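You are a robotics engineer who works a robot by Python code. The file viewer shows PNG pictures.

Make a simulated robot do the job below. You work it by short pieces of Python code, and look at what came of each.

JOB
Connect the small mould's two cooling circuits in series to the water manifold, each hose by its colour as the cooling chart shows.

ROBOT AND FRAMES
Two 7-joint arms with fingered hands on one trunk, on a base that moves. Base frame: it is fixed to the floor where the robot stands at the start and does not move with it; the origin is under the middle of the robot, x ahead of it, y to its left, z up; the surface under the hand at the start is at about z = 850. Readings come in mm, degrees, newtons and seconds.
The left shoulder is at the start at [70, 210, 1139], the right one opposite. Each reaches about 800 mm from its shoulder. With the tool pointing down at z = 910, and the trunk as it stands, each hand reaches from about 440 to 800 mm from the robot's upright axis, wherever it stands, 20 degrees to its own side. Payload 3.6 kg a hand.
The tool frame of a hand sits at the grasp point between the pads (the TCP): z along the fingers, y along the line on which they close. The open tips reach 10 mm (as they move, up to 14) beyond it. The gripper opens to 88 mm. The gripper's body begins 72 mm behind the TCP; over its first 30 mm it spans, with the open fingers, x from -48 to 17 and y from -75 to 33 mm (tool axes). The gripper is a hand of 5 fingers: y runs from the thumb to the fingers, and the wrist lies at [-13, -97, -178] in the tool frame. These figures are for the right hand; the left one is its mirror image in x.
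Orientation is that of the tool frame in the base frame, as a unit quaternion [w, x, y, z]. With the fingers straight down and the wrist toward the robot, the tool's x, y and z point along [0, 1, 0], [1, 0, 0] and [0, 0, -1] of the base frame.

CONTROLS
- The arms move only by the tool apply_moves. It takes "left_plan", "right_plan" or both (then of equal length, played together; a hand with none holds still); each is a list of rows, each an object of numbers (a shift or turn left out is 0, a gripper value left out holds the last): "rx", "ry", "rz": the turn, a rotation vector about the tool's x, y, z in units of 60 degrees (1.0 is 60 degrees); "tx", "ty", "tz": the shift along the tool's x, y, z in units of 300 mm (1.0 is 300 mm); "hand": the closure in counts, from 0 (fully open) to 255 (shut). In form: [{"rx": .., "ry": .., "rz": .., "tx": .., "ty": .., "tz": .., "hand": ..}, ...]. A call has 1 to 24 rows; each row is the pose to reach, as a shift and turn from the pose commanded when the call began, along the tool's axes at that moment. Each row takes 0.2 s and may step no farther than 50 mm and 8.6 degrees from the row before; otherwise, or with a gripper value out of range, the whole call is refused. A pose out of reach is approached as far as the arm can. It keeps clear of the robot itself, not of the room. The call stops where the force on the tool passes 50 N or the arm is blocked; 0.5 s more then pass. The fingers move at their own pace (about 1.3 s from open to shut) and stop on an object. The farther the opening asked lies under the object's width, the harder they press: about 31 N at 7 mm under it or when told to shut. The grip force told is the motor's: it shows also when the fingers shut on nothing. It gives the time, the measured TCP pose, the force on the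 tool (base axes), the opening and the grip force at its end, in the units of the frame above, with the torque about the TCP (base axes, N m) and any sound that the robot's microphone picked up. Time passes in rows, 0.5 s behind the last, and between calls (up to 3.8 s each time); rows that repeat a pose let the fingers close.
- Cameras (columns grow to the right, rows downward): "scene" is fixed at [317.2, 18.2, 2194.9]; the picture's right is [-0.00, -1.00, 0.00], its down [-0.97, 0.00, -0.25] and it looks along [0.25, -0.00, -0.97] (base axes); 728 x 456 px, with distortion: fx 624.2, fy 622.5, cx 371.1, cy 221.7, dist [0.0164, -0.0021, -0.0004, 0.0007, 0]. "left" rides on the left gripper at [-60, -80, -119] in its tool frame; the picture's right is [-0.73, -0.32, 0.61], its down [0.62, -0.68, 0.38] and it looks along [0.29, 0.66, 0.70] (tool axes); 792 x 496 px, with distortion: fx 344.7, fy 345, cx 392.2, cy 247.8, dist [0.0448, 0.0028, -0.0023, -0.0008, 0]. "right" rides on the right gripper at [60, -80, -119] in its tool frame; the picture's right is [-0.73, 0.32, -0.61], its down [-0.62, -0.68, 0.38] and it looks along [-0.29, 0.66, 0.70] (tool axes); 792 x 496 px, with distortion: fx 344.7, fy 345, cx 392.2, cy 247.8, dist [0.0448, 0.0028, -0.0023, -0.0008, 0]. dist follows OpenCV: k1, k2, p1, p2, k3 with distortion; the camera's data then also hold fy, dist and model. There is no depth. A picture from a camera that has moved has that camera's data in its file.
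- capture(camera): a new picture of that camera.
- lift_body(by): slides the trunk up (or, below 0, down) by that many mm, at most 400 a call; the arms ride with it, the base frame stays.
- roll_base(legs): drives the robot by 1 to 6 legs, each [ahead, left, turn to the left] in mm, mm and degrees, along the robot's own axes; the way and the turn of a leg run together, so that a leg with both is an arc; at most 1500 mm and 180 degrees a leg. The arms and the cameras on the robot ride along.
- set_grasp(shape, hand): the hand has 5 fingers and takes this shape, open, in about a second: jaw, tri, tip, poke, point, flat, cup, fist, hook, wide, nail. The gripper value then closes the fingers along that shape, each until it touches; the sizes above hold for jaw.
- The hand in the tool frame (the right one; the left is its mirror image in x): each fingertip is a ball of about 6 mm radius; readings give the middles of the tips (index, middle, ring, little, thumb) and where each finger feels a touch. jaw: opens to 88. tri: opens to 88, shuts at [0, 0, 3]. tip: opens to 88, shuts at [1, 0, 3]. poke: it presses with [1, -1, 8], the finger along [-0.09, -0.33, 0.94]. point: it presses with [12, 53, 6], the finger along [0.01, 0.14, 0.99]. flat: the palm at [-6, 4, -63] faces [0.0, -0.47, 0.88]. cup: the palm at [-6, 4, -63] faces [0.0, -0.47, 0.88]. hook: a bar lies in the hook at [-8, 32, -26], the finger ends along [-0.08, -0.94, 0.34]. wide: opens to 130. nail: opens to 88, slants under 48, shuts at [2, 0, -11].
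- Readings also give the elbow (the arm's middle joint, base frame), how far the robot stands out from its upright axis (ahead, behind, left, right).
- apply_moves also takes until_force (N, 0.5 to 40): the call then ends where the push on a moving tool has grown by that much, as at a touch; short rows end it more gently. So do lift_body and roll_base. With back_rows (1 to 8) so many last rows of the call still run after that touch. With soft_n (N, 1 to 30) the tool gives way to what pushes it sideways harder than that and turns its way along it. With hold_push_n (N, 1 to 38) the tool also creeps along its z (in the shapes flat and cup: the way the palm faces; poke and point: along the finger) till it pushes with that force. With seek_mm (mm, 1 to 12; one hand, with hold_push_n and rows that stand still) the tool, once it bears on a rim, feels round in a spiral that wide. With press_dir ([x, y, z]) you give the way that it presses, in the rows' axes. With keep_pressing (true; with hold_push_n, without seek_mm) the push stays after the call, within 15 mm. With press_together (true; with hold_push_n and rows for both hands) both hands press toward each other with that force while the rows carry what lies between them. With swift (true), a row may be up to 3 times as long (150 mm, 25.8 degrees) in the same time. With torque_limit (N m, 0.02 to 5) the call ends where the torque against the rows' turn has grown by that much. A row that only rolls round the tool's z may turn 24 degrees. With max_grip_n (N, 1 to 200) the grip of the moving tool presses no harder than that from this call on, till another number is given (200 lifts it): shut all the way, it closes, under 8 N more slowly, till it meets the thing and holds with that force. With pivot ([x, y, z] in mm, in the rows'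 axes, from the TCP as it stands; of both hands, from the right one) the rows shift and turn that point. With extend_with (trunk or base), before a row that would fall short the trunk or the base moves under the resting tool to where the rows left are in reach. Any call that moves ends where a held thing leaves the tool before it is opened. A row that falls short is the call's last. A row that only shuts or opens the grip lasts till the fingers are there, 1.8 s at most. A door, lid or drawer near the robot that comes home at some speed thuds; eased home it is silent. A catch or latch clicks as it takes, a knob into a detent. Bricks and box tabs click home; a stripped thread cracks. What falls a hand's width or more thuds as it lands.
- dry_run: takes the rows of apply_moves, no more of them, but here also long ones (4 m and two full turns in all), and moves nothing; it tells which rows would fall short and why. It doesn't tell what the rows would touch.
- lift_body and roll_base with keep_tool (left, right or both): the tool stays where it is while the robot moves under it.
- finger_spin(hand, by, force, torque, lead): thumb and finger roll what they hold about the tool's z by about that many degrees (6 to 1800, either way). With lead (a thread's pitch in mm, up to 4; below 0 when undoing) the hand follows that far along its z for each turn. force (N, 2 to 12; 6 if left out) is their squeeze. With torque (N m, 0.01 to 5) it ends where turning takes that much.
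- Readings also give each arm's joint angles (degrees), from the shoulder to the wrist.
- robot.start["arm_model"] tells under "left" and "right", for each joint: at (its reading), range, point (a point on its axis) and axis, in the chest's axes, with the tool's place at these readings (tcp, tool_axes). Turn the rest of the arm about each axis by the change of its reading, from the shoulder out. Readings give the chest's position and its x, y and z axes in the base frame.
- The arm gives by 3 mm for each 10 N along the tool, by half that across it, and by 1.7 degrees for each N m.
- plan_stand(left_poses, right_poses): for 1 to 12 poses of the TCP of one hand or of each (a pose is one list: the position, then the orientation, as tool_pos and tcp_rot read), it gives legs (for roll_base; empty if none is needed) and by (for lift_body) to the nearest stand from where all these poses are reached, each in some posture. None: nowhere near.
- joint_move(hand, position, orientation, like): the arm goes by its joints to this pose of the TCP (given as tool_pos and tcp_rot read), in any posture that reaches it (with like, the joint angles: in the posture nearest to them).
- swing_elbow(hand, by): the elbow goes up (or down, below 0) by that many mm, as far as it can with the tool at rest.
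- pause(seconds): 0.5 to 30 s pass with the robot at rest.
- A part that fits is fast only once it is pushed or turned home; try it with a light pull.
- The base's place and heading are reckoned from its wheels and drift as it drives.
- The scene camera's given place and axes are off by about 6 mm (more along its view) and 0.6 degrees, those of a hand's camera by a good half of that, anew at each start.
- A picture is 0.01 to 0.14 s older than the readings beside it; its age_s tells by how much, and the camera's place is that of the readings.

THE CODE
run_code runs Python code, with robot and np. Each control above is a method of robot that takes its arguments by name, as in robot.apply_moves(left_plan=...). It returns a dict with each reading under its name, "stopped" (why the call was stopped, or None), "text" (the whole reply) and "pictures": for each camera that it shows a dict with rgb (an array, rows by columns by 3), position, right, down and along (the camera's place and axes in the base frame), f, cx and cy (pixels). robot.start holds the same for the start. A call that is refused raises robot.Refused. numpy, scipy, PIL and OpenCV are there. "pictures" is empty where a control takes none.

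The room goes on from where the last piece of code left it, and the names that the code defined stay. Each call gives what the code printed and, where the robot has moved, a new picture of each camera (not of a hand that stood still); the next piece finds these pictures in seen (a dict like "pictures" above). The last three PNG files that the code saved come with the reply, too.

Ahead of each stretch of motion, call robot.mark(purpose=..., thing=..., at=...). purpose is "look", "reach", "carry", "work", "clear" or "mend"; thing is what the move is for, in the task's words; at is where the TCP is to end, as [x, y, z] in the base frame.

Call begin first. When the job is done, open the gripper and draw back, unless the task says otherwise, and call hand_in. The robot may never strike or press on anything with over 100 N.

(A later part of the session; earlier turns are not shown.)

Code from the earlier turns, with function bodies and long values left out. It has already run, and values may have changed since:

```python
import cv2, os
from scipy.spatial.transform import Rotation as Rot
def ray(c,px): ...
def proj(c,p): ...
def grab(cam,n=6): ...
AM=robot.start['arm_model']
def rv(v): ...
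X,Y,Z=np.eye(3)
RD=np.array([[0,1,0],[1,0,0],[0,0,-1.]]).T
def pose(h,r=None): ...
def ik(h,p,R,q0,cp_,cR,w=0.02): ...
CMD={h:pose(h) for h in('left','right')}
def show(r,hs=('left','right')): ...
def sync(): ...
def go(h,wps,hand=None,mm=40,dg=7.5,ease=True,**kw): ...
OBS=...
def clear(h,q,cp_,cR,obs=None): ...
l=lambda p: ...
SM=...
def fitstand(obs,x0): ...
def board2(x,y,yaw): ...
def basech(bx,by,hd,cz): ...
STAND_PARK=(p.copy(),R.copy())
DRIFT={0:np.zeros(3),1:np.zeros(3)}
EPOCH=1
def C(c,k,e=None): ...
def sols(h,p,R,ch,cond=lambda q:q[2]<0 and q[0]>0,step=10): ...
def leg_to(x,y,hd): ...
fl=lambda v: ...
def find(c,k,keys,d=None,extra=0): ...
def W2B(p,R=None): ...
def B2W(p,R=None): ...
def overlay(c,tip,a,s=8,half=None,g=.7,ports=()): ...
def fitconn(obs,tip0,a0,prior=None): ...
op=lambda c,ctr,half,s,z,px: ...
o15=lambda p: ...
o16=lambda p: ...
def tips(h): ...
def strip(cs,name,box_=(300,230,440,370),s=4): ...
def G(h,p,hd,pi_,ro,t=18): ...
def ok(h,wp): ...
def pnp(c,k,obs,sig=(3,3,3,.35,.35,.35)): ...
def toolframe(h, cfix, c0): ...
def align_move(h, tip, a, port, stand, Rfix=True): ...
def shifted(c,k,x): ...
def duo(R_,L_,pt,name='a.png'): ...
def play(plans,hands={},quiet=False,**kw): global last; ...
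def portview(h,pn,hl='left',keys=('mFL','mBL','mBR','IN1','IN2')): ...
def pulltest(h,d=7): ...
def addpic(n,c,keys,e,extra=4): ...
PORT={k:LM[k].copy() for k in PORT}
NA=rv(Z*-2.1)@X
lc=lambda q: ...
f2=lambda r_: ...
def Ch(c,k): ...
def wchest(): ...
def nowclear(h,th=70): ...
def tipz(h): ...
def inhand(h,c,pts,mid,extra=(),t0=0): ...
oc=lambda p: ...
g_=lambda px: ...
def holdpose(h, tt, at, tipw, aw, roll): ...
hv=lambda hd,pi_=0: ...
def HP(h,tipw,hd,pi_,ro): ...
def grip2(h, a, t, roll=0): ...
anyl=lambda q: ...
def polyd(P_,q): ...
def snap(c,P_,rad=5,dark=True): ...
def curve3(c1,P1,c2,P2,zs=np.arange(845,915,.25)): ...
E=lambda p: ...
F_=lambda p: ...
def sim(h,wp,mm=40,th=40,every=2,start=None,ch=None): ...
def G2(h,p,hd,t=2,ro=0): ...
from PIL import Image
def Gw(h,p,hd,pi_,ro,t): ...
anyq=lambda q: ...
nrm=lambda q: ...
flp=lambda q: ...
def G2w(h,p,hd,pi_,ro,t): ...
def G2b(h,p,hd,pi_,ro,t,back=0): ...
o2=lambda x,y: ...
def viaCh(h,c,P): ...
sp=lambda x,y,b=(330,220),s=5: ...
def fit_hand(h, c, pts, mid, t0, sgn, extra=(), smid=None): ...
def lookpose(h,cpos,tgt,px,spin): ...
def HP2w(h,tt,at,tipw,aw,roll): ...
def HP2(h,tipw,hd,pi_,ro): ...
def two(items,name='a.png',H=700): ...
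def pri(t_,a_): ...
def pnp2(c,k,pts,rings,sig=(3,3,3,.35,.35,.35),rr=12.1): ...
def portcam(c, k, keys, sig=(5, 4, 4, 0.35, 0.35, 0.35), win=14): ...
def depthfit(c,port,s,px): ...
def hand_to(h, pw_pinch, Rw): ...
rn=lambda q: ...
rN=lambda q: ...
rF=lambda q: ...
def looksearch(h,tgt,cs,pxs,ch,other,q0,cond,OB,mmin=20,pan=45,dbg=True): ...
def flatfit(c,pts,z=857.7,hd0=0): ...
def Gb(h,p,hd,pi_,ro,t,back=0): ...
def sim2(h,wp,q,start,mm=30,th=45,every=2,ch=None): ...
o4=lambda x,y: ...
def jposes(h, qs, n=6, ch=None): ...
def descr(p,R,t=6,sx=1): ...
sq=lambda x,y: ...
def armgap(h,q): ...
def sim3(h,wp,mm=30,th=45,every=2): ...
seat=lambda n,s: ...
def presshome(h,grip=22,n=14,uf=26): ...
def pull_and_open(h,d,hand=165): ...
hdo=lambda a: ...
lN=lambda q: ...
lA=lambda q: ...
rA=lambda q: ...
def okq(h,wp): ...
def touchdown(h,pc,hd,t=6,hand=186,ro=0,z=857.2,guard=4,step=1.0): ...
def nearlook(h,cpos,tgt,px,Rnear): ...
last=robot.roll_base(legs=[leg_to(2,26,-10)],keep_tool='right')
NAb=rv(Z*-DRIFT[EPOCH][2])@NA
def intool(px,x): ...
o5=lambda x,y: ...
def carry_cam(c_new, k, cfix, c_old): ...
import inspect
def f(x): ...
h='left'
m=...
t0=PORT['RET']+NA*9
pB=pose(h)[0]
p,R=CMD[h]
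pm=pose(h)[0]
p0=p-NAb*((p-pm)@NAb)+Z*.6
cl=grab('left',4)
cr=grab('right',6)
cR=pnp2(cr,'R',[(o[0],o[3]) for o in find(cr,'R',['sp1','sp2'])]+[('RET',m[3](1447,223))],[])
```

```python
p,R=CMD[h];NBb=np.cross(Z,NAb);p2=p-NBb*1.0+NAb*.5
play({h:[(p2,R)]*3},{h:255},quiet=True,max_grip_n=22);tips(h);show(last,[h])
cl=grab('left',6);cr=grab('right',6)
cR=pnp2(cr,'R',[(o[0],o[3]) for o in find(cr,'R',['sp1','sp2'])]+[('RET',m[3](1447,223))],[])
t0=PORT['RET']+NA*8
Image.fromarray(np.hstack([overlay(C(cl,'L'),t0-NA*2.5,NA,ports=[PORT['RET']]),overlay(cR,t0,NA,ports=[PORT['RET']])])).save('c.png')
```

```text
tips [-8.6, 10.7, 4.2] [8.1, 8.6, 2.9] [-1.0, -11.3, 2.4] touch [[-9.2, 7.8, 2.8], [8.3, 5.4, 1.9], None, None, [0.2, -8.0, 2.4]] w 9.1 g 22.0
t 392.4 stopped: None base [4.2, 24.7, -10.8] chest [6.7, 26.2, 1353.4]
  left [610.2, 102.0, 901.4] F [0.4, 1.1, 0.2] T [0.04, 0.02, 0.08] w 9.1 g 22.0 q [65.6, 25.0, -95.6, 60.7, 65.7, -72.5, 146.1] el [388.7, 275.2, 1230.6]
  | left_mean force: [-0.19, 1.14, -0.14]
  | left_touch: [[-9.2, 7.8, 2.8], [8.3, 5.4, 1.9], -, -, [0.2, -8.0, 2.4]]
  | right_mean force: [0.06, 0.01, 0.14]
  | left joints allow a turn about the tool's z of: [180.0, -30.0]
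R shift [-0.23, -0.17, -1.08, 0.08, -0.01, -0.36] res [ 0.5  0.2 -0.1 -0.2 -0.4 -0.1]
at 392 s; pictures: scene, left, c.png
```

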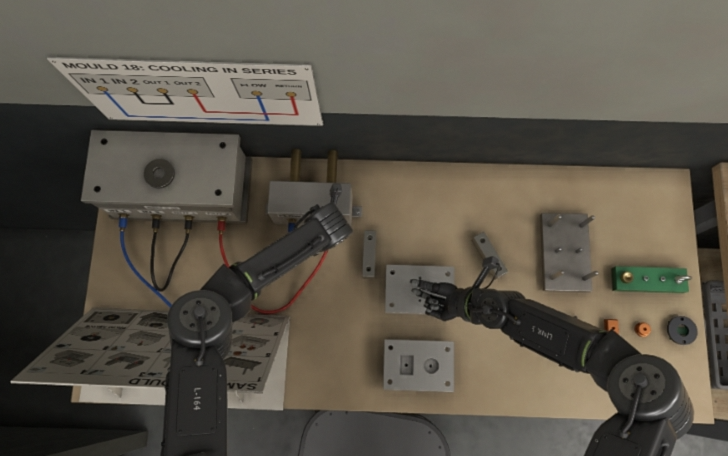

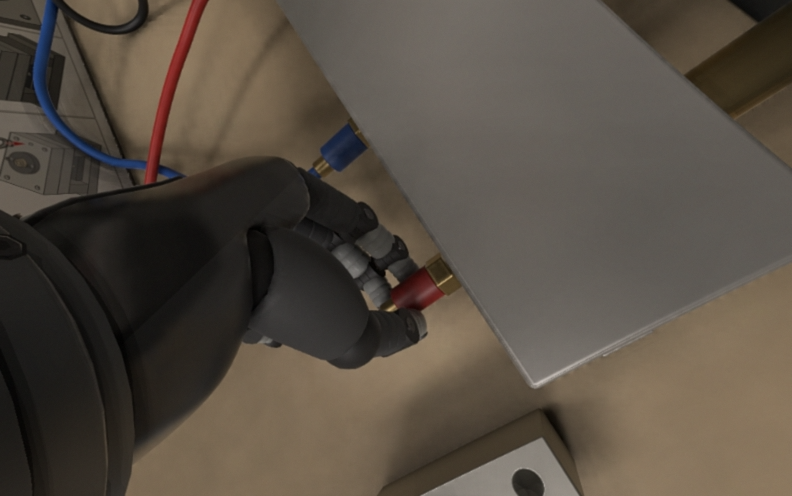

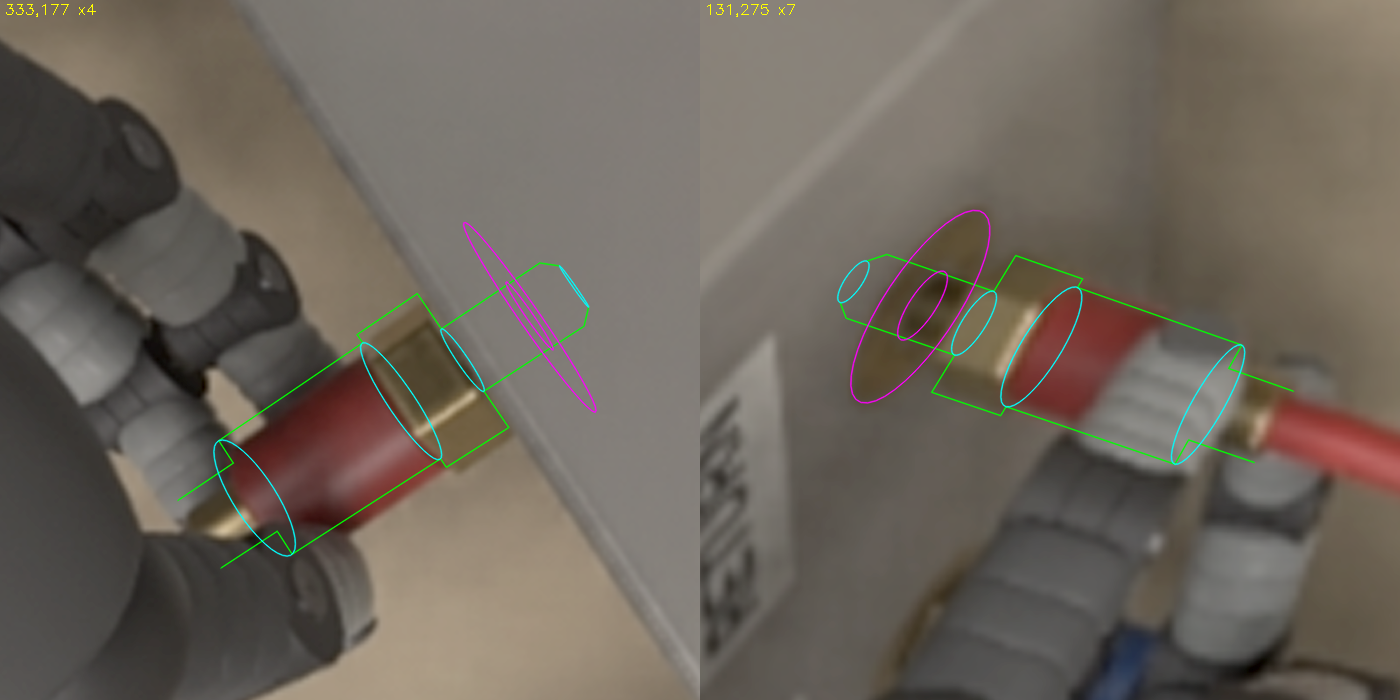

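```python
p,R=CMD[h];pB=pose(h)[0]
play({h:[(p+NAb*1.5*k+Z*min(1.2,.4*k),R) for k in range(1,19)]},quiet=True,until_force=31);show(last,[h]);tips(h);print('advanced',(pose(h)[0]-pB)@NAb)
cl=grab('left',4);cr=grab('right',6)
cR=pnp2(cr,'R',[(o[0],o[3]) for o in find(cr,'R',['sp1','sp2'])]+[('RET',m[3](1447,223))],[])
t0=PORT['RET']+NA*13.6
Image.fromarray(np.hstack([overlay(C(cl,'L'),t0-NA*2.5,NA,ports=[PORT['RET']]),overlay(cR,t0,NA,ports=[PORT['RET']])])).save('c.png')
```

```text
t 396.4 stopped: stopped in row 17 (left hand): the force on the tool changed by as much as was asked; the commanded pose now lies on the row's line, as far along as the tool got base [4.5, 24.6, -10.8] chest [4.1, 26.7, 1352.5]
  left [620.2, 102.8, 900.7] F [-12.8, 3.2, 0.5] T [-0.01, 0.09, 0.07] w 3.8 g 21.9 q [65.3, 21.9, -94.3, 53.8, 66.8, -72.8, 141.8] el [392.6, 256.8, 1228.5]
  | left_touch: [[-4.9, 7.0, 3.7], [6.6, 6.4, 4.2], -, -, [2.8, -7.4, 2.4]]
  | left joints allow a turn about the tool's z of: [170.0, -20.0]
  | heard: snap
  | stopped in row 17 (left hand): the force on the tool changed by as much as was asked; the commanded pose now lies on the row's line, as far along as the tool got
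  tips [-5.0, 9.8, 3.8] [6.7, 7.7, 3.5] [3.0, -11.2, 2.2] touch [[-4.9, 7.0, 3.7], [6.6, 6.4, 4.2], None, None, [2.8, -7.4, 2.4]] w 3.8 g 21.9
advanced 9.952787670458214
R shift [-1.18, -0.51, -0.28, -0.05, -0.02, -0.6] res [ 0.2  0.7  0.2 -0.2 -0.4 -0.5]
at 396 s; pictures: scene, left, c.png
```

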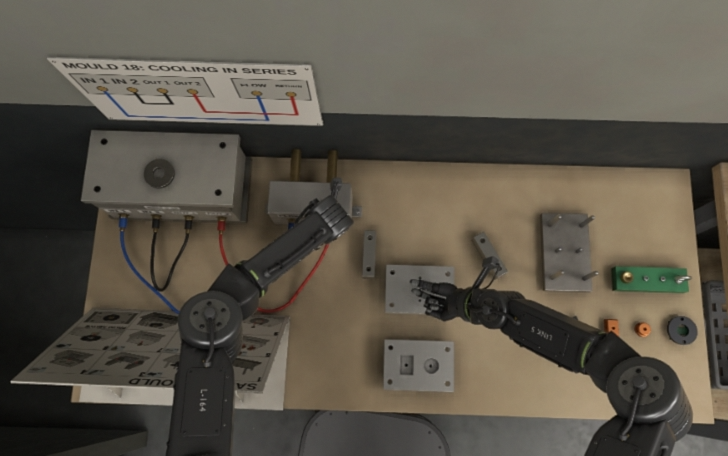

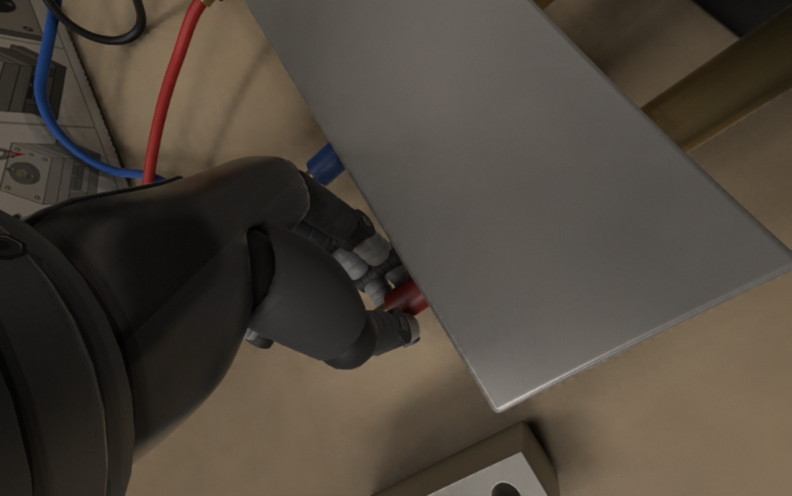

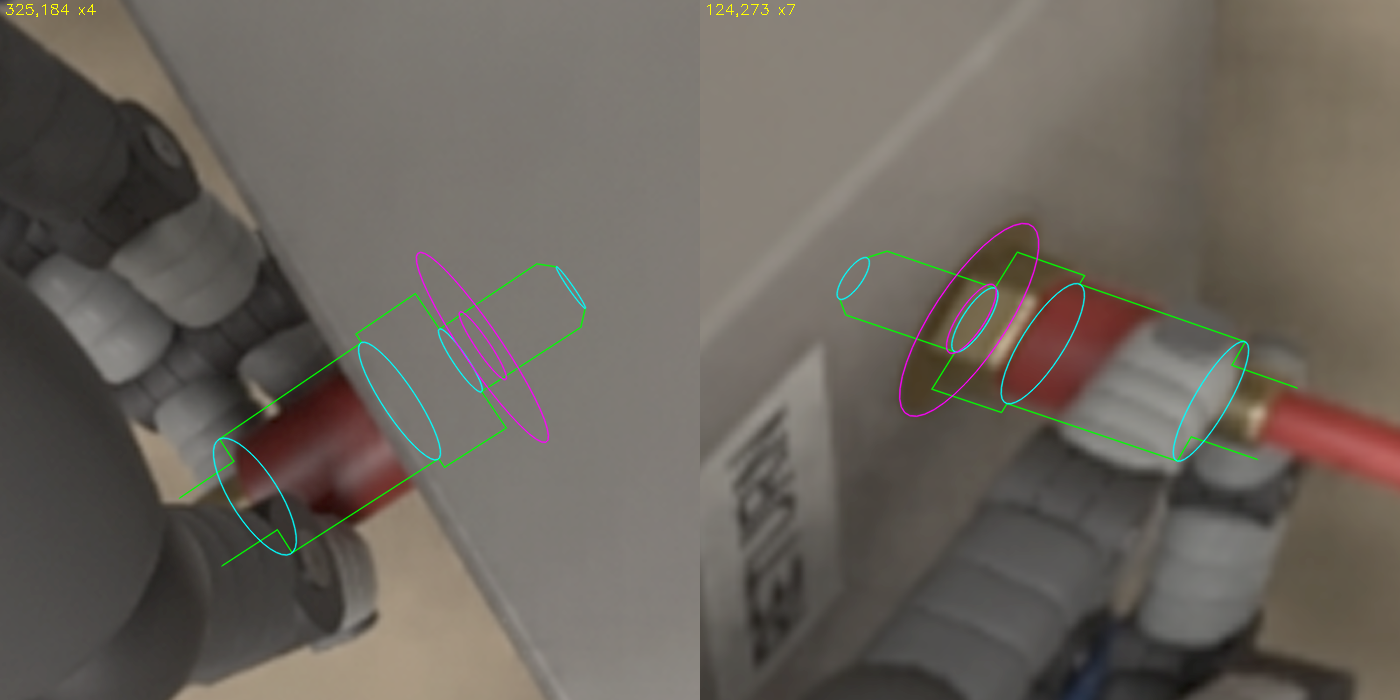

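```python
h='left';p,R=CMD[h];d=9.5
robot.mark(purpose='work',thing='light pull on the red coupling in RETURN',at=fl(p-NAb*3))
play({h:[(p-NAb*d*k,R) for k in(.3,.55,.8,1,1,1)]},quiet=True)
print('pull',last[h+'_mean force'],pose(h)[0],last['stopped']);tips(h)
c=grab('right',6)
p1=CMD[h][0];robot.mark(purpose='clear',thing='red hose coupling',at=fl(p1+Z*80))
play({h:[(p1+NAb*1.5,R)]*2},{h:165},quiet=True,max_grip_n=12);tips(h);sync()
cR=pnp2(c,'R',[(o[0],o[3]) for o in find(c,'R',['sp1','sp2'])]+[('RET',m[3](1447,223))],[])
Image.fromarray(overlay(cR,t0,NA,ports=[PORT['RET']])).save('c.png');show(last)
```

```text
pull [4.87, 1.7, -1.86] [616.8 102.  902.5] None
  tips [-5.7, 11.5, 5.0] [6.7, 7.7, 3.5] [0.5, -11.3, 2.0] touch [[-5.4, 7.3, 3.5], [5.8, 5.3, 4.5], None, None, [1.3, -8.8, 3.0]] w 3.2 g 21.3
  tips [-6.7, 21.8, 3.1] [7.0, 22.1, 3.3] [-0.2, -22.5, 1.8] touch None w 31.6 g 0.1
R shift [0.25, -2.01, -1.07, 0.17, 0.03, 0.06] res [ 0.4 -1.  -0.4  0.2  0.   0.7]
t 398.6 stopped: None base [4.1, 24.6, -10.8] chest [6.2, 25.8, 1354.3]
  left [616.2, 101.6, 903.8] F [-0.8, 0.1, -0.3] T [-0.03, 0.02, 0.0] w 31.6 g 0.1 q [65.2, 24.3, -94.4, 58.8, 65.3, -72.5, 144.4] el [387.5, 269.3, 1230.0]
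  right [493.8, -76.6, 961.3] F [0.2, -0.4, 0.5] T [-0.03, 0.02, 0.01] w 30.5 g 0.0 q [83.7, 27.6, -131.3, 87.9, -36.8, 12.6, -67.9] el [280.2, -366.0, 1301.9]
  | left joints allow a turn about the tool's z of: [170.0, -30.0]
at 399 s; pictures: scene, left, c.png
```

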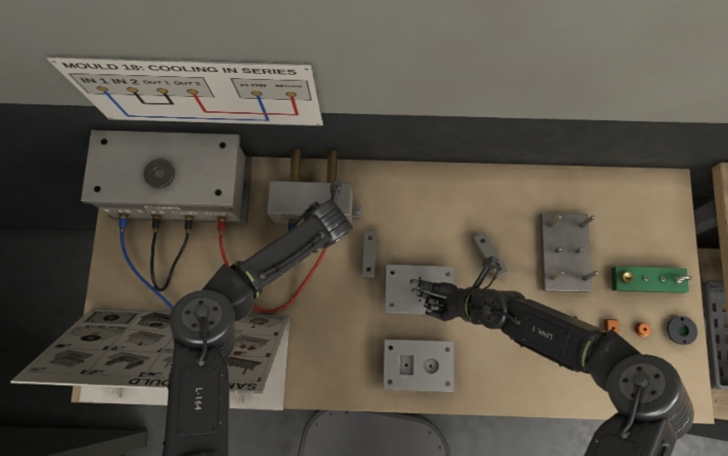

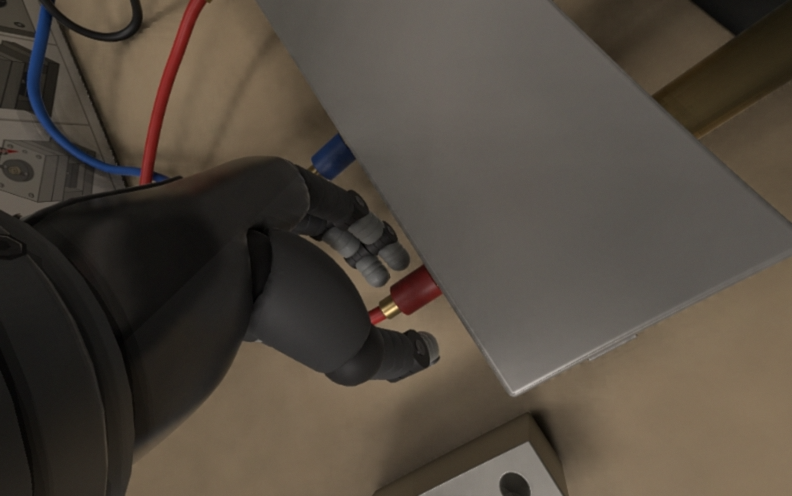

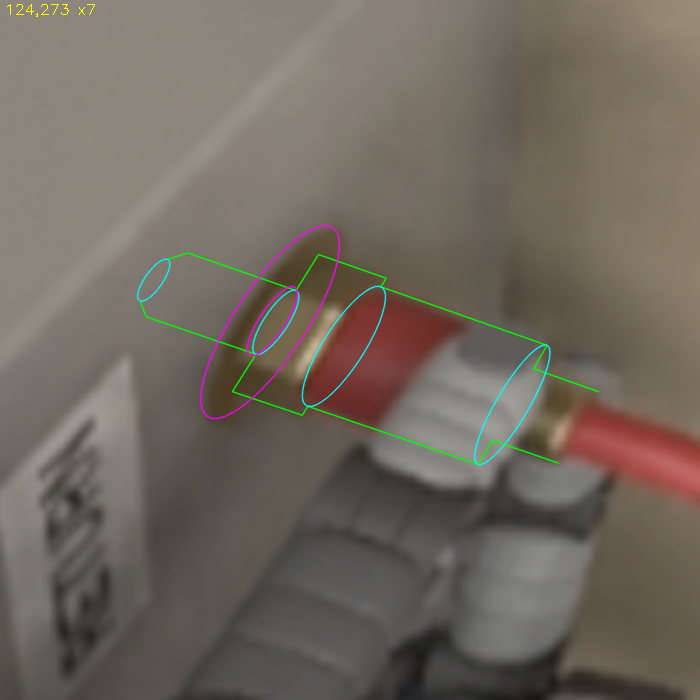

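```python
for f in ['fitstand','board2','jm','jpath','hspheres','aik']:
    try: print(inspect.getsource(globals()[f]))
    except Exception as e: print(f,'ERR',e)
print(AM['left']['range'],AM['right']['range'])
cs=grab('scene',6);cr=grab('right',6)
Image.fromarray(cv2.resize(cs['rgb'][110:456,0:400],None,fx=4,fy=4,interpolation=cv2.INTER_CUBIC)).save('a.png')
Image.fromarray(cv2.resize(cr['rgb'][270:,100:560],None,fx=3.5,fy=3.5,interpolation=cv2.INTER_CUBIC)).save('r.png')
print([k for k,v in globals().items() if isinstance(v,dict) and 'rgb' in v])
```

```text
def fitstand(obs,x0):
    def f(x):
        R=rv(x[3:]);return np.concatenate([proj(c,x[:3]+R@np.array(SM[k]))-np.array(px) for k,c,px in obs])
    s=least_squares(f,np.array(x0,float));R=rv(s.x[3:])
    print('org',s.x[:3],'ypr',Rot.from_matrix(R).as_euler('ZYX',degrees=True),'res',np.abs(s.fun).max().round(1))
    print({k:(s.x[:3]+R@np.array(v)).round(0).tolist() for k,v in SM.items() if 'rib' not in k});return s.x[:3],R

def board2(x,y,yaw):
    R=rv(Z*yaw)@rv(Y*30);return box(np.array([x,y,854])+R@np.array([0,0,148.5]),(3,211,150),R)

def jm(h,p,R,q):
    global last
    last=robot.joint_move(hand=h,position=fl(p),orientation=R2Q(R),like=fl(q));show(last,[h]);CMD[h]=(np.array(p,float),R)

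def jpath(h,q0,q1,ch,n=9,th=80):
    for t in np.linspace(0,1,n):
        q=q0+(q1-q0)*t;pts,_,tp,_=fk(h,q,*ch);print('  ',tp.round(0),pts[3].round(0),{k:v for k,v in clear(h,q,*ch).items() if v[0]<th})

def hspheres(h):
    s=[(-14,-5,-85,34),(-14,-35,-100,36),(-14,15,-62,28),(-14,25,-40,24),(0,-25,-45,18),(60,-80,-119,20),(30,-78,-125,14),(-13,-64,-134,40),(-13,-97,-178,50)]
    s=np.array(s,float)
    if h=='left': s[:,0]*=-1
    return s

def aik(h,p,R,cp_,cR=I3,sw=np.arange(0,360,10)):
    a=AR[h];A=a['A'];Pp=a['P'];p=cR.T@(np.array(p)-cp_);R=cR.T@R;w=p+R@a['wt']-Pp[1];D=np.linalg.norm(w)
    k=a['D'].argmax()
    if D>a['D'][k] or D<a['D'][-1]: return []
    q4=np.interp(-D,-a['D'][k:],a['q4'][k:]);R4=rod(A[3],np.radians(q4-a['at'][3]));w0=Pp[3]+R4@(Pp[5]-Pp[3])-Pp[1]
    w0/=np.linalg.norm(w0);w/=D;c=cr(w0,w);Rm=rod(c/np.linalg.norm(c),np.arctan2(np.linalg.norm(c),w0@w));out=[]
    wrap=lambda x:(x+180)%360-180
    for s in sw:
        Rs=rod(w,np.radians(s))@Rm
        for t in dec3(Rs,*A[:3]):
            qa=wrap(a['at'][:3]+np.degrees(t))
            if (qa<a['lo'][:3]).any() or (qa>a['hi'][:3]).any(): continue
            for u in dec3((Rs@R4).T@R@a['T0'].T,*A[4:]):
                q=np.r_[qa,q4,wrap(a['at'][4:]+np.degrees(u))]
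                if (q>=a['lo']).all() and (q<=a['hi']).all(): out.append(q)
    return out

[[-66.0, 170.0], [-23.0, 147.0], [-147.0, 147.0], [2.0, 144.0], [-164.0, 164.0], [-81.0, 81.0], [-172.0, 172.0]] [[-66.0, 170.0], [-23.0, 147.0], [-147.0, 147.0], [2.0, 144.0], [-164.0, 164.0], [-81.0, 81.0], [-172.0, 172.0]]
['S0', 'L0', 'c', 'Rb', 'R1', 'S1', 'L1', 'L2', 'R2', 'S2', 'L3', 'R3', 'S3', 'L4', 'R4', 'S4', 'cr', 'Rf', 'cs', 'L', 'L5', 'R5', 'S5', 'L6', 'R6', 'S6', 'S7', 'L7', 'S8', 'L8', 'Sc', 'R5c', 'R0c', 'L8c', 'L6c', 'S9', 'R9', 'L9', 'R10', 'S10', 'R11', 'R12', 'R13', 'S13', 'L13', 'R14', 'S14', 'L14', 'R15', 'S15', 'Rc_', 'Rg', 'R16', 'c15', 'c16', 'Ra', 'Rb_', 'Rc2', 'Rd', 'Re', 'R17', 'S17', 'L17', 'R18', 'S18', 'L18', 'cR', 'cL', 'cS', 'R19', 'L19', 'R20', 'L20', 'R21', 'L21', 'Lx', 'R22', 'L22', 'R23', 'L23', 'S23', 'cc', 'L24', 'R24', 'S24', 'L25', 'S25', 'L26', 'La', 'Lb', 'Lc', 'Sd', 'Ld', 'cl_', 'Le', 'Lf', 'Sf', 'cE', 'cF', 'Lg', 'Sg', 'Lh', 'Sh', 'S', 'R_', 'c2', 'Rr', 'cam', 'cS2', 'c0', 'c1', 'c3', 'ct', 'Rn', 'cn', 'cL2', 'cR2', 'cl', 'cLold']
at 399 s; pictures: a.png, r.png
```

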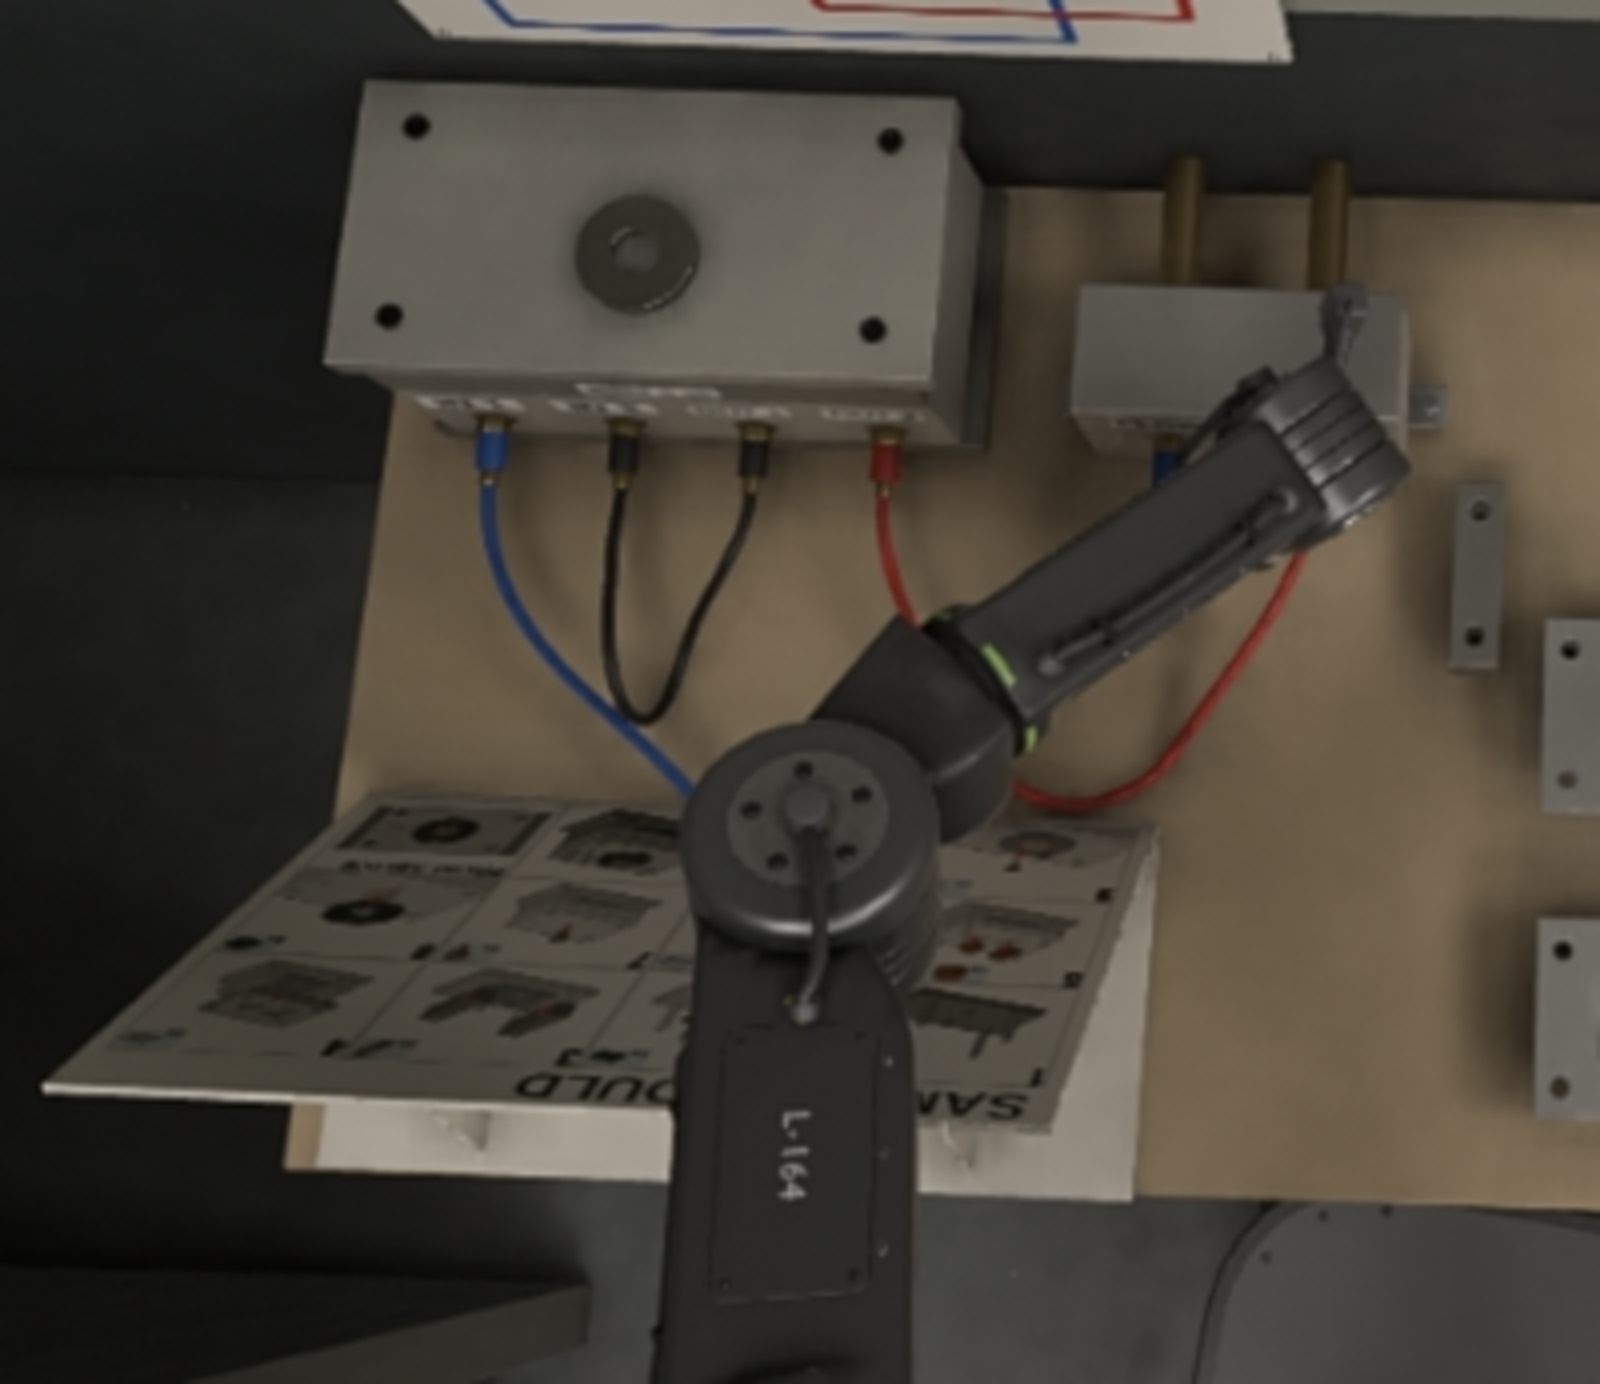

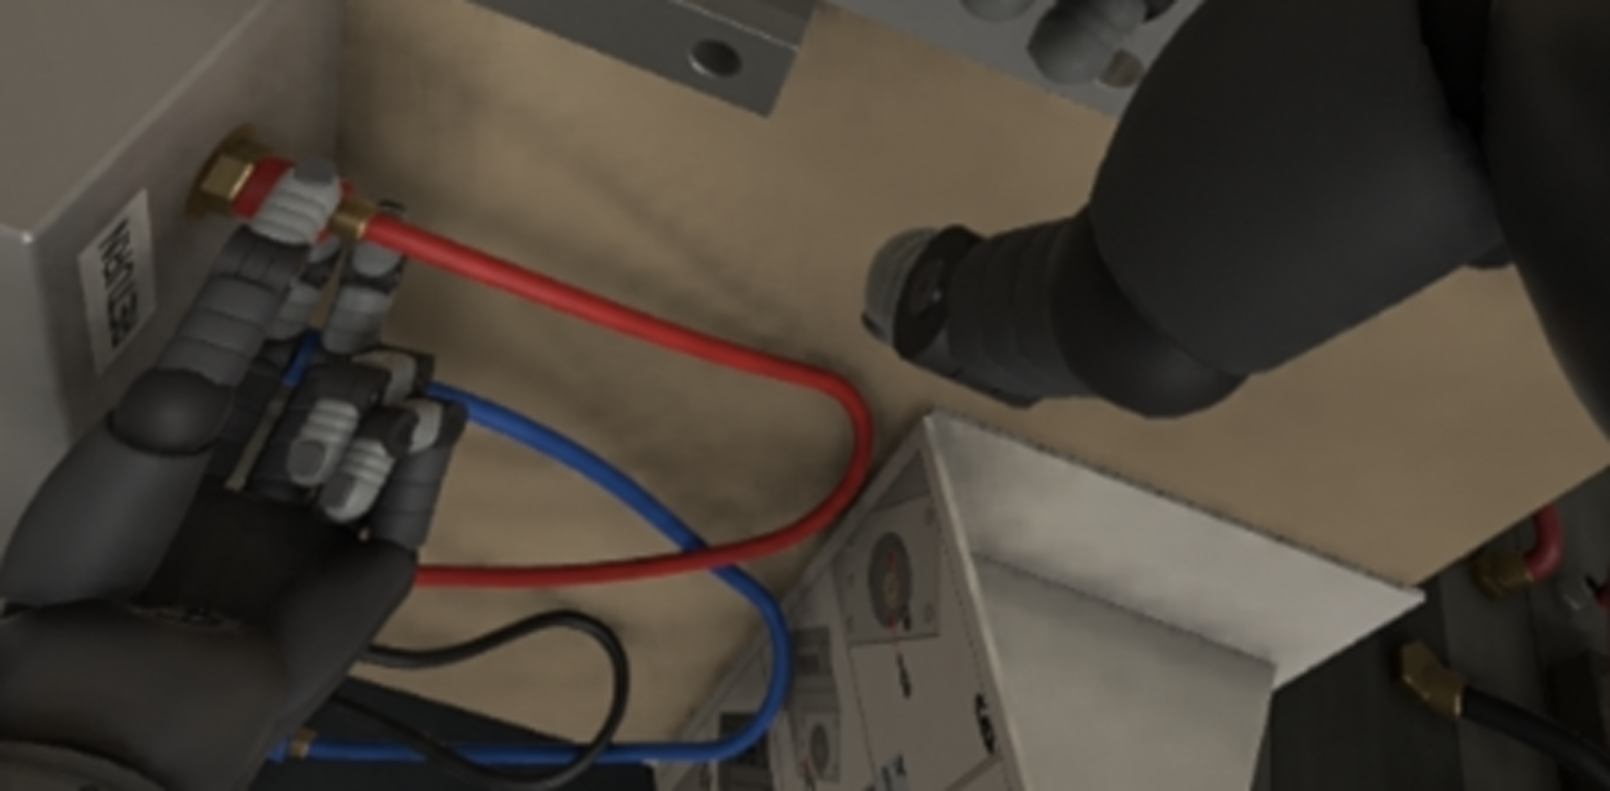

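```python
cR=pnp2(cr,'R',[(o[0],o[3]) for o in find(cr,'R',['sp1','sp2'])]+[('RET',m[3](1447,223))],[]);cS=C(cs,'S')
zr=lambda x,y:np.array([100+(x+.5)/3.5-.5,270+(y+.5)/3.5-.5]);zs=lambda x,y:np.array([(x+.5)/4-.5,110+(y+.5)/4-.5])
org,Rst=fitstand([('FL',cS,zs(1157,830)),('FR',cS,zs(372,793)),('TR',cS,zs(43,1085)),('TL',cS,zs(1050,1130)),('BL',cS,zs(1132,1199)),('BR',cS,zs(318,1166)),('FL',cR,zr(928,415)),('BL',cR,zr(1424,594)),('ribL',cR,zr(1275,663))],[459,404,853,0,0,177])
def onplane(c,px,p0,n):
    o,d=ray(c,px);return o+d*((p0-o)@n)/(d@n)
for px in[(1275,663),(1262,730),(1250,790),(968,553)]:
    print('rib',Rst.T@(onplane(cR,zr(*px),org+Rst@np.array([0,127,0]),Rst[:,1])-org))
def curve3(cA,pa,cB,pb):
    from scipy.interpolate import splprep,splev
    tck,_=splprep(np.array(pb).T,s=0,k=min(3,len(pb)-1));B=np.array(splev(np.linspace(0,1,300),tck)).T;out=[]
    for px in pa:
        o,d=ray(cA,px);zs_=np.arange(845,990,.5);P=o+d*((zs_-o[2])/d[2])[:,None];D=np.linalg.norm(proj(cB,P)[:,None]-B[None],axis=2).min(1)
        loc=[i for i in range(1,len(D)-1) if D[i]<=D[i-1] and D[i]<=D[i+1] and D[i]<1.2];out.append([P[i].round(0).tolist() for i in loc][:3])
    return out
redR=[zr(*p) for p in[(370,228),(550,292),(700,350),(820,380),(862,430),(830,505),(740,550),(600,572),(420,577)]]
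for r_ in curve3(cS,[zs(*p) for p in[(1295,565),(1245,660),(1190,735),(1150,785),(1085,805),(1020,792),(905,610),(885,540)]],cR,redR): print('red',r_)
bluR=[zr(*p) for p in[(440,392),(560,445),(680,535),(760,600),(780,660),(755,725),(700,750),(550,753),(320,745)]]
for r_ in curve3(cS,[zs(*p) for p in[(685,785),(630,730),(570,675),(520,610),(490,540)]],cR,bluR): print('blue',r_)
blkR=[zr(*p) for p in[(370,655),(450,655),(520,630),(575,620),(615,660),(605,730),(550,778),(480,768),(400,730),(340,698)]]
for r_ in curve3(cS,[zs(*p) for p in[(745,520),(715,580),(685,640),(670,690),(645,718),(615,690),(607,620),(615,530)]],cR,blkR): print('black',r_)
two([(cr,(440,405,520,470),.8),(cr,(340,370,400,420),.8)],'a.png',700)
```

```text
R shift [-1.17, -1.24, -0.21, 0.1, -0.02, -0.45] res [ 0.4  0.2  0.  -0.2 -0.5 -0.1]
org [456.  401.6 850. ] ypr [177.3   0.8   0.4] res 1.7
{'FR': [466.0, 612.0, 848.0], 'FL': [446.0, 191.0, 852.0], 'TR': [314.0, 621.0, 1104.0], 'TL': [294.0, 200.0, 1108.0], 'BR': [276.0, 621.0, 848.0], 'BL': [256.0, 200.0, 851.0]}
rib [179.4 127.    2.6]
rib [173.2 127.   26.9]
rib [167.8 127.   46.9]
rib [ 47.6 127.    1.8]
red [[578.0, 116.0, 894.0]]
red [[529.0, 143.0, 884.0], [519.0, 137.0, 944.0]]
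red [[492.0, 174.0, 862.0], [485.0, 167.0, 916.0]]
red [[466.0, 194.0, 863.0], [466.0, 194.0, 864.0], [465.0, 194.0, 865.0]]
red []
red [[463.0, 263.0, 861.0], [462.0, 263.0, 862.0]]
red [[556.0, 323.0, 888.0]]
red []
blue [[464.0, 431.0, 892.0]]
blue [[492.0, 461.0, 894.0]]
blue [[522.0, 496.0, 890.0]]
blue [[557.0, 526.0, 888.0]]
blue [[595.0, 545.0, 890.0]]
black [[599.0, 402.0, 916.0]]
black [[573.0, 425.0, 886.0], [567.0, 415.0, 919.0]]
black [[546.0, 448.0, 858.0], [535.0, 428.0, 918.0]]
black [[519.0, 454.0, 857.0], [511.0, 437.0, 908.0]]
black []
black [[521.0, 488.0, 846.0], [512.0, 468.0, 902.0]]
black [[558.0, 493.0, 851.0], [548.0, 473.0, 908.0]]
black [[603.0, 483.0, 878.0], [598.0, 475.0, 900.0]]
at 399 s; pictures: a.png
```

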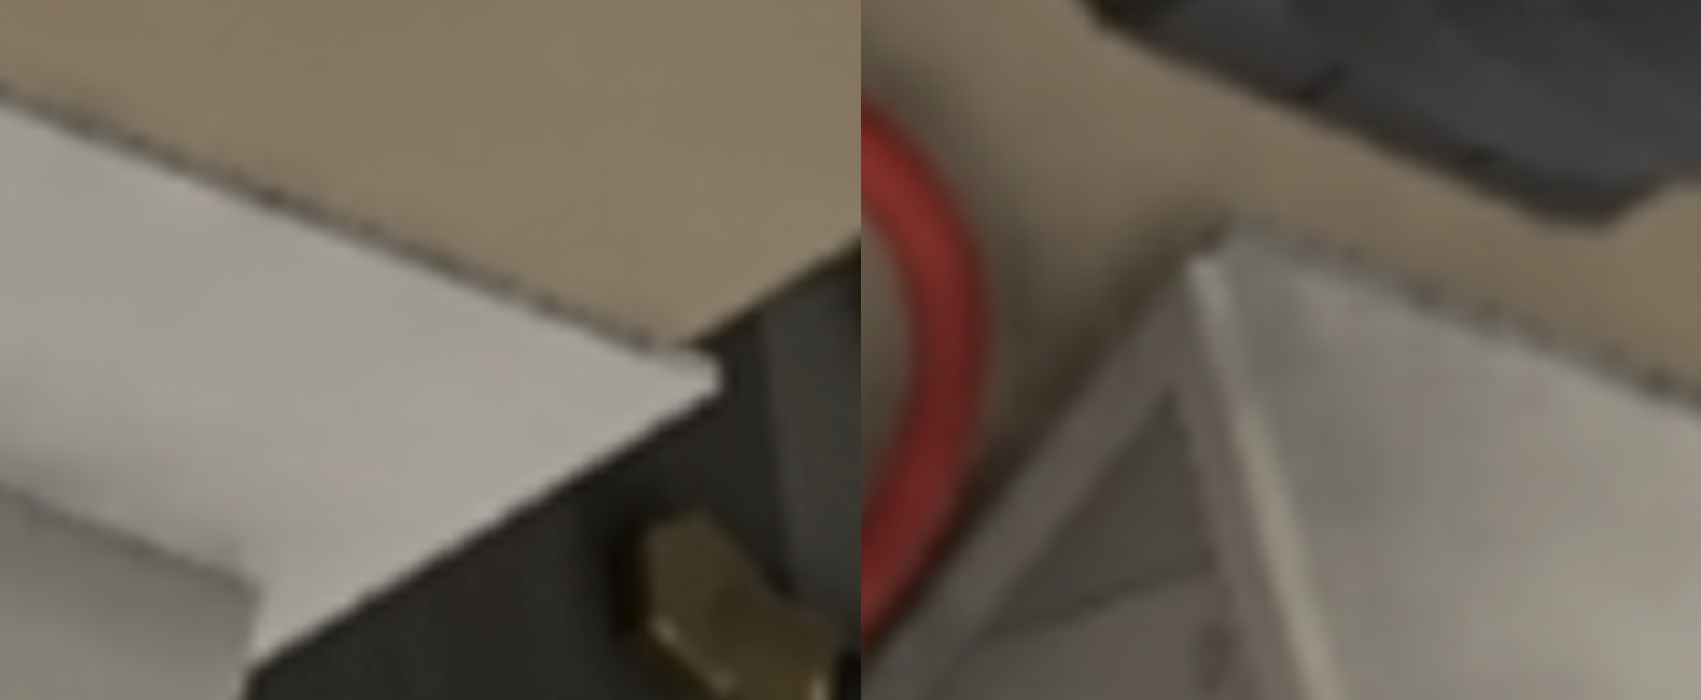

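```python
GP=np.array([132.5,0,230.])
def SP(p,yaw,pi_=0): return np.array(p,float),rv(Z*yaw)@rv(Y*(30+pi_))@RD
def stand_pts(p,yaw,pi_=0):
    R=rv(Z*yaw)@rv(Y*pi_);return {k:np.array(p)+R@(np.array(v)-GP) for k,v in SM.items()}
print(STAND_PARK[1].round(2),SP([0,0,0],177.2)[1].round(2),Rot.from_matrix(STAND_PARK[1]@SP([0,0,0],177.2)[1].T).as_rotvec(degrees=True))
seq=[SP([285,411,1141],177.2),SP([320,409.5,1080],177.2),SP([272,411,1168],177.2,4),SP([285,395,1172],210,4),SP([300,375,1172],245,4),SP([315,350,1172],280,4),SP([330,325,1172],320,4),SP([350,300,1160],360,4),SP([362,298,1084],360,2),SP([450,298,1082],360),SP([524,298,1082],360),SP([554,298,1134],360)]
q0=np.array([96,72,-119,102,84,-71,-159.])
def best(bx,by,bh,cz=1400,verbose=False):
    ch=basech(bx,by,bh,cz);lo,hi=np.array(AM['left']['range']).T;out=[]
    for p,R in seq:
        S_=sols('left',p,R,ch,cond=lambda q:q[2]<0 and q[0]>0 and q[5]<0,step=6)
        if not S_: out.append(-1);continue
        mg=[min((q-lo).min(),(hi-q).min()) for q in S_];i=int(np.argmax(mg));out.append(round(mg[i]))
        if verbose: print(p,S_[i].round(0),out[-1])
    return out
for b in[(-144,0,0),(-100,25,-10),(-100,60,0),(-150,60,-10),(-60,25,-10),(-120,100,-10),(-100,0,10),(-180,100,0)]: print(b,best(*b))
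```

```text
[[-0.2 -0.8  0.6]
 [-1.   0.2 -0. ]
 [-0.1 -0.6 -0.8]] [[-0.1 -0.9  0.5]
 [-1.   0.  -0. ]
 [ 0.  -0.5 -0.9]] [ 3.3 -4.  -7.1]
Traceback (most recent call last):
  File "code249", line 16, in <module>
    for b in[(-144,0,0),(-100,25,-10),(-100,60,0),(-150,60,-10),(-60,25,-10),(-120,100,-10),(-100,0,10),(-180,100,0)]: print(b,best(*b))
                                                                                                                               ~~~~^^^^
  File "code249", line 11, in best
    S_=sols('left',p,R,ch,cond=lambda q:q[2]<0 and q[0]>0 and q[5]<0,step=6)
  File "code31", line 3, in sols
    return [q for q in aik(h,np.array(p,float),R,*ch,sw=np.arange(0,360,step)) if cond(q)]
                       ~~~^^^^^^^^^^^^^^^^^^^^^^^^^^^^^^^^^^^^^^^^^^^^^^^^^^^^
  File "code19", line 27, in aik
    w0/=np.linalg.norm(w0);w/=D;c=cr(w0,w);Rm=rod(c/np.linalg.norm(c),np.arctan2(np.linalg.norm(c),w0@w));out=[]
                                  ~~^^^^^^
TypeError: 'dict' object is not callable
at 399 s; pictures: none, as the robot has not moved
```

```python
imR=cr
def cr(a,b): return np.array([a[1]*b[2]-a[2]*b[1],a[2]*b[0]-a[0]*b[2],a[0]*b[1]-a[1]*b[0]])
for b in[(-144,0,0),(-100,25,-10),(-100,60,0),(-150,60,-10),(-60,25,-10),(-120,100,-10),(-100,0,10),(-180,100,0),(-144,100,10)]: print(b,best(*b))
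best(-144,0,0,verbose=True)
```

```text
(-144, 0, 0) [4, 13, 0, 2, 8, 11, 14, 14, 22, 23, -1, -1]
(-100, 25, -10) [19, 9, 14, 15, 16, -1, 2, 8, 18, 23, 22, 17]
(-100, 60, 0) [1, 11, -1, 3, 10, 11, 15, 15, 20, 22, 20, 13]
(-150, 60, -10) [-1, 8, 13, -1, 4, 7, 11, 11, 20, 23, 19, -1]
(-60, 25, -10) [12, 22, 7, 8, 11, 14, -1, 5, 16, 21, 22, 18]
(-120, 100, -10) [-1, 8, 10, -1, 5, 11, 10, 13, 18, 23, 21, 16]
(-100, 0, 10) [7, 14, 4, 10, 12, 14, 17, 17, 21, 22, -1, -1]
(-180, 100, 0) [8, 16, 10, 11, 14, 16, 15, 17, 21, 20, -1, -1]
(-144, 100, 10) [12, 18, 13, 13, 17, 18, 17, 18, 23, 20, -1, -1]
[ 285.  411. 1141.] [ 124.   74. -141.  107.   97.  -77. -156.] 4
[ 320.   409.5 1080. ] [ 105.   66. -132.   95.   97.  -68. -158.] 13
[ 272.  411. 1168.] [ 135.   81. -145.  113.   93.  -81. -154.] 0
[ 285.  395. 1172.] [ 132.   72. -145.  111.   99.  -74. -119.] 2
[ 300.  375. 1172.] [ 121.   67. -134.  107.  100.  -73.  -82.] 8
[ 315.  350. 1172.] [ 121.   59. -136.  102.  105.  -67.  -47.] 11
[ 330.  325. 1172.] [ 116.   55. -131.   97.  103.  -67.   -7.] 14
[ 350.  300. 1160.] [ 111.   52. -128.   92.  101.  -67.   34.] 14
[ 362.  298. 1084.] [  99.   50. -125.   87.   94.  -59.   35.] 22
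[ 450.  298. 1082.] [  93.   35. -124.   59.  108.  -58.   19.] 23
at 399 s; pictures: none, as the robot has not moved
```

```python
seq=[SP([288,411,1136],177.2),SP([320,409.5,1080],177.2),SP([280,411,1152],177.2,3),SP([292,398,1165],210,3),SP([305,380,1168],245,4),SP([320,355,1168],280,4),SP([335,328,1165],320,4),SP([350,302,1150],360,4),SP([362,298,1084],360,2),SP([450,298,1082],360),SP([524,298,1082],360),SP([500,298,1134],360),SP([550,298,1127],360)]
pr_,Rr_=B2W(*pose('right'));qr=np.array(last['right_joint angles'])
for b in[(-100,60,0),(-110,90,0),(-100,100,3),(-115,120,3),(-90,80,5),(-105,140,8),(-125,100,0),(-80,60,5)]:
    q,e=ik('right',pr_,Rr_,qr,*basech(*b,1400));print(b,best(*b),'right',q.round(0),round(e))
```

```text
(-100, 60, 0) [1, 11, 2, 3, 10, 12, 16, 16, 20, 22, 20, 20, 15] right [  67.   31. -115.   55.  -27.   32.  -88.] 0
(-110, 90, 0) [8, 12, 4, 9, 11, 16, 16, 16, 22, 22, 20, 19, 12] right [  66.   31. -113.   48.  -24.   38.  -93.] 0
(-100, 100, 3) [9, 13, 6, 11, 12, 17, 17, 17, 22, 22, 20, 19, 11] right [  66.   39. -113.   56.  -24.   35.  -93.] 0
(-115, 120, 3) [10, 14, 11, 11, 16, 17, 16, 18, 22, 22, 17, 17, -1] right [  65.   37. -112.   47.  -22.   41.  -97.] 0
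(-90, 80, 5) [9, 13, 6, 10, 12, 17, 17, 17, 22, 23, 19, 20, 12] right [  67.   43. -114.   64.  -26.   29.  -90.] 0
(-105, 140, 8) [13, 17, 12, 16, 19, 18, 19, 20, 23, 22, -1, 16, -1] right [  64.   48. -112.   56.  -20.   38. -100.] 0
(-125, 100, 0) [8, 14, 7, 9, 13, 16, 15, 16, 22, 23, 17, 17, -1] right [  65.   27. -112.   38.  -22.   44.  -95.] 0
(-80, 60, 5) [7, 12, 4, 10, 11, 15, 17, 17, 20, 23, 21, 19, 16] right [  68.   42. -116.   68.  -29.   25.  -86.] 0
at 399 s; pictures: none, as the robot has not moved
```

```python
OBS['board']=board2(457,402.5,177.3)
h='left';p,R=CMD[h]
w1=(p-R[:,2]*18-NAb*4,R);w2=(p-R[:,2]*18+Z*60-NAb*30,R);w3=W2B(*SP([545,150,1060],45));w4=W2B(*SP([520,190,1130],-20))
wp=[w1,w2,w3,w4];print(okq(h,wp));sim3(h,wp,mm=35,th=70)
q,e=ik('right',pr_,Rr_,qr,*basech(-100,105,3,1400));print(q.round(0),e,{k:v for k,v in clear('right',q,*basech(-100,105,3,1400)).items() if v[0]<100})
```

```text
(True, 'every row is in reach')
[611. 109. 918.] [ 66.  27. -94.  63.  65. -74. 145.] 0 {'mani': (27, 'hand')} (193, 'wrist', 'hand')
[585. 111. 980.] [ 74.  35. -97.  81.  69. -80. 153.] 0 {} (208, 'hand', 'hand')
[ 573.  121. 1005.] [ 77.  40. -97.  87.  70. -80. 139.] 0 {} (219, 'hand', 'hand')
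[ 561.  132. 1029.] [ 79.  44. -97.  92.  73. -80. 124.] 0 {} (233, 'hand', 'hand')
[ 549.  142. 1054.] [ 82.  48. -96.  95.  76. -80. 109.] 0 {} (249, 'hand', 'hand')
[ 542.  152. 1072.] [ 84.  50. -96.  97.  78. -80.  93.] 0 {} (263, 'hand', 'hand')
[ 537.  161. 1087.] [ 86.  52. -96.  99.  79. -80.  78.] 0 {} (277, 'hand', 'hand')
[ 531.  170. 1103.] [ 87.  54. -95. 100.  81. -80.  63.] 0 {} (290, 'hand', 'hand')
[ 526.  179. 1118.] [ 89.  56. -94. 101.  83. -80.  48.] 0 {} (300, 'hand', 'hand')
[ 522.  185. 1130.] [ 90.  57. -94. 102.  85. -80.  36.] 0 {} (303, 'hand', 'hand')
[  66.   39. -113.   56.  -24.   36.  -94.] 0.024495539555291965 {'table': (72, 'hand'), 'plate1': (29, 'hand')}
at 399 s; pictures: scene
```

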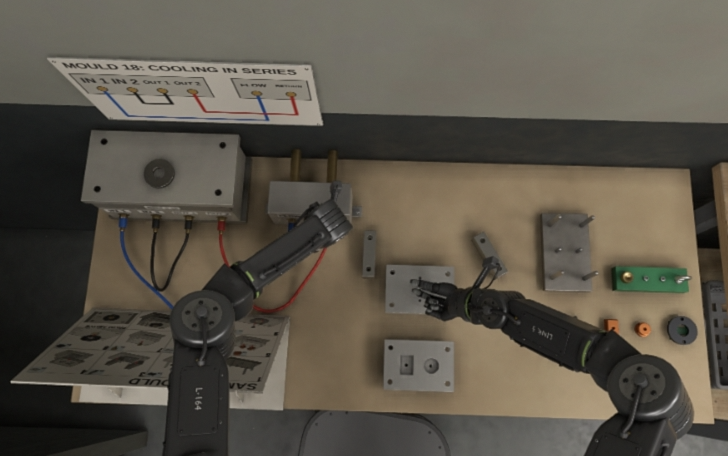

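```python
robot.mark(purpose='clear',thing='red hose coupling',at=fl(w4[0]))
go(h,wp,hand=165,mm=35,quiet=True);show(last,[h])
if not last['stopped']:
    robot.mark(purpose='reach',thing='card stand (to put it back)',at=fl(W2B([320,409.5,1080])))
    last=robot.lift_body(by=46,keep_tool='right');sync();show(last)
    b=W2B([-100,105,0]);leg=leg_to(b[0],b[1],3-DRIFT[EPOCH][2]);print(leg)
    if not last['stopped']:
        last=robot.roll_base(legs=[leg],keep_tool='right');sync();show(last)
```

```text
t 403.0 stopped: None base [4.2, 24.7, -10.8] chest [5.9, 26.3, 1353.9]
  left [523.1, 185.0, 1127.9] F [0.6, 0.0, -0.3] T [0.02, 0.01, -0.03] w 32.1 g 0.2 q [105.9, 54.9, -114.6, 103.1, 92.1, -71.1, 37.1] el [344.3, 417.6, 1395.7]
  | left joints allow a turn about the tool's z of: [70.0, -60.0]
t 404.5 stopped: None base [4.2, 24.6, -10.8] chest [8.1, 27.5, 1398.4]
  left [523.2, 185.4, 1174.7] F [0.0, 0.1, 0.4] T [-0.02, 0.01, 0.0] w 32.1 g 0.0 q [105.3, 55.1, -113.7, 103.0, 91.9, -71.5, 37.1] el [345.8, 419.4, 1440.1]
  right [494.3, -76.1, 961.0] F [-0.2, -0.5, 0.1] T [0.01, -0.01, -0.02] w 30.5 g 0.2 q [74.1, 26.3, -126.1, 79.2, -37.7, 14.7, -73.0] el [278.9, -356.7, 1305.5]
[-109.01771390339634, 73.85902387494828, 13.271352582802034]
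t 408.3 stopped: None base [-100.6, 107.2, 2.8] chest [-96.7, 108.6, 1399.0]
  left [365.4, 386.0, 1175.0] F [-0.5, 0.1, -0.1] T [0.0, 0.03, 0.01] w 32.1 g 0.0 q [105.3, 55.1, -113.8, 103.0, 91.8, -71.5, 37.1] el [138.5, 570.8, 1439.4]
  right [493.1, -71.7, 961.0] F [0.1, -0.9, -0.6] T [-0.01, -0.02, -0.02] w 30.5 g 0.1 q [64.9, 40.7, -109.4, 56.7, -29.3, 36.0, -90.8] el [210.6, -264.4, 1285.5]
at 408 s; pictures: scene, right, left
```

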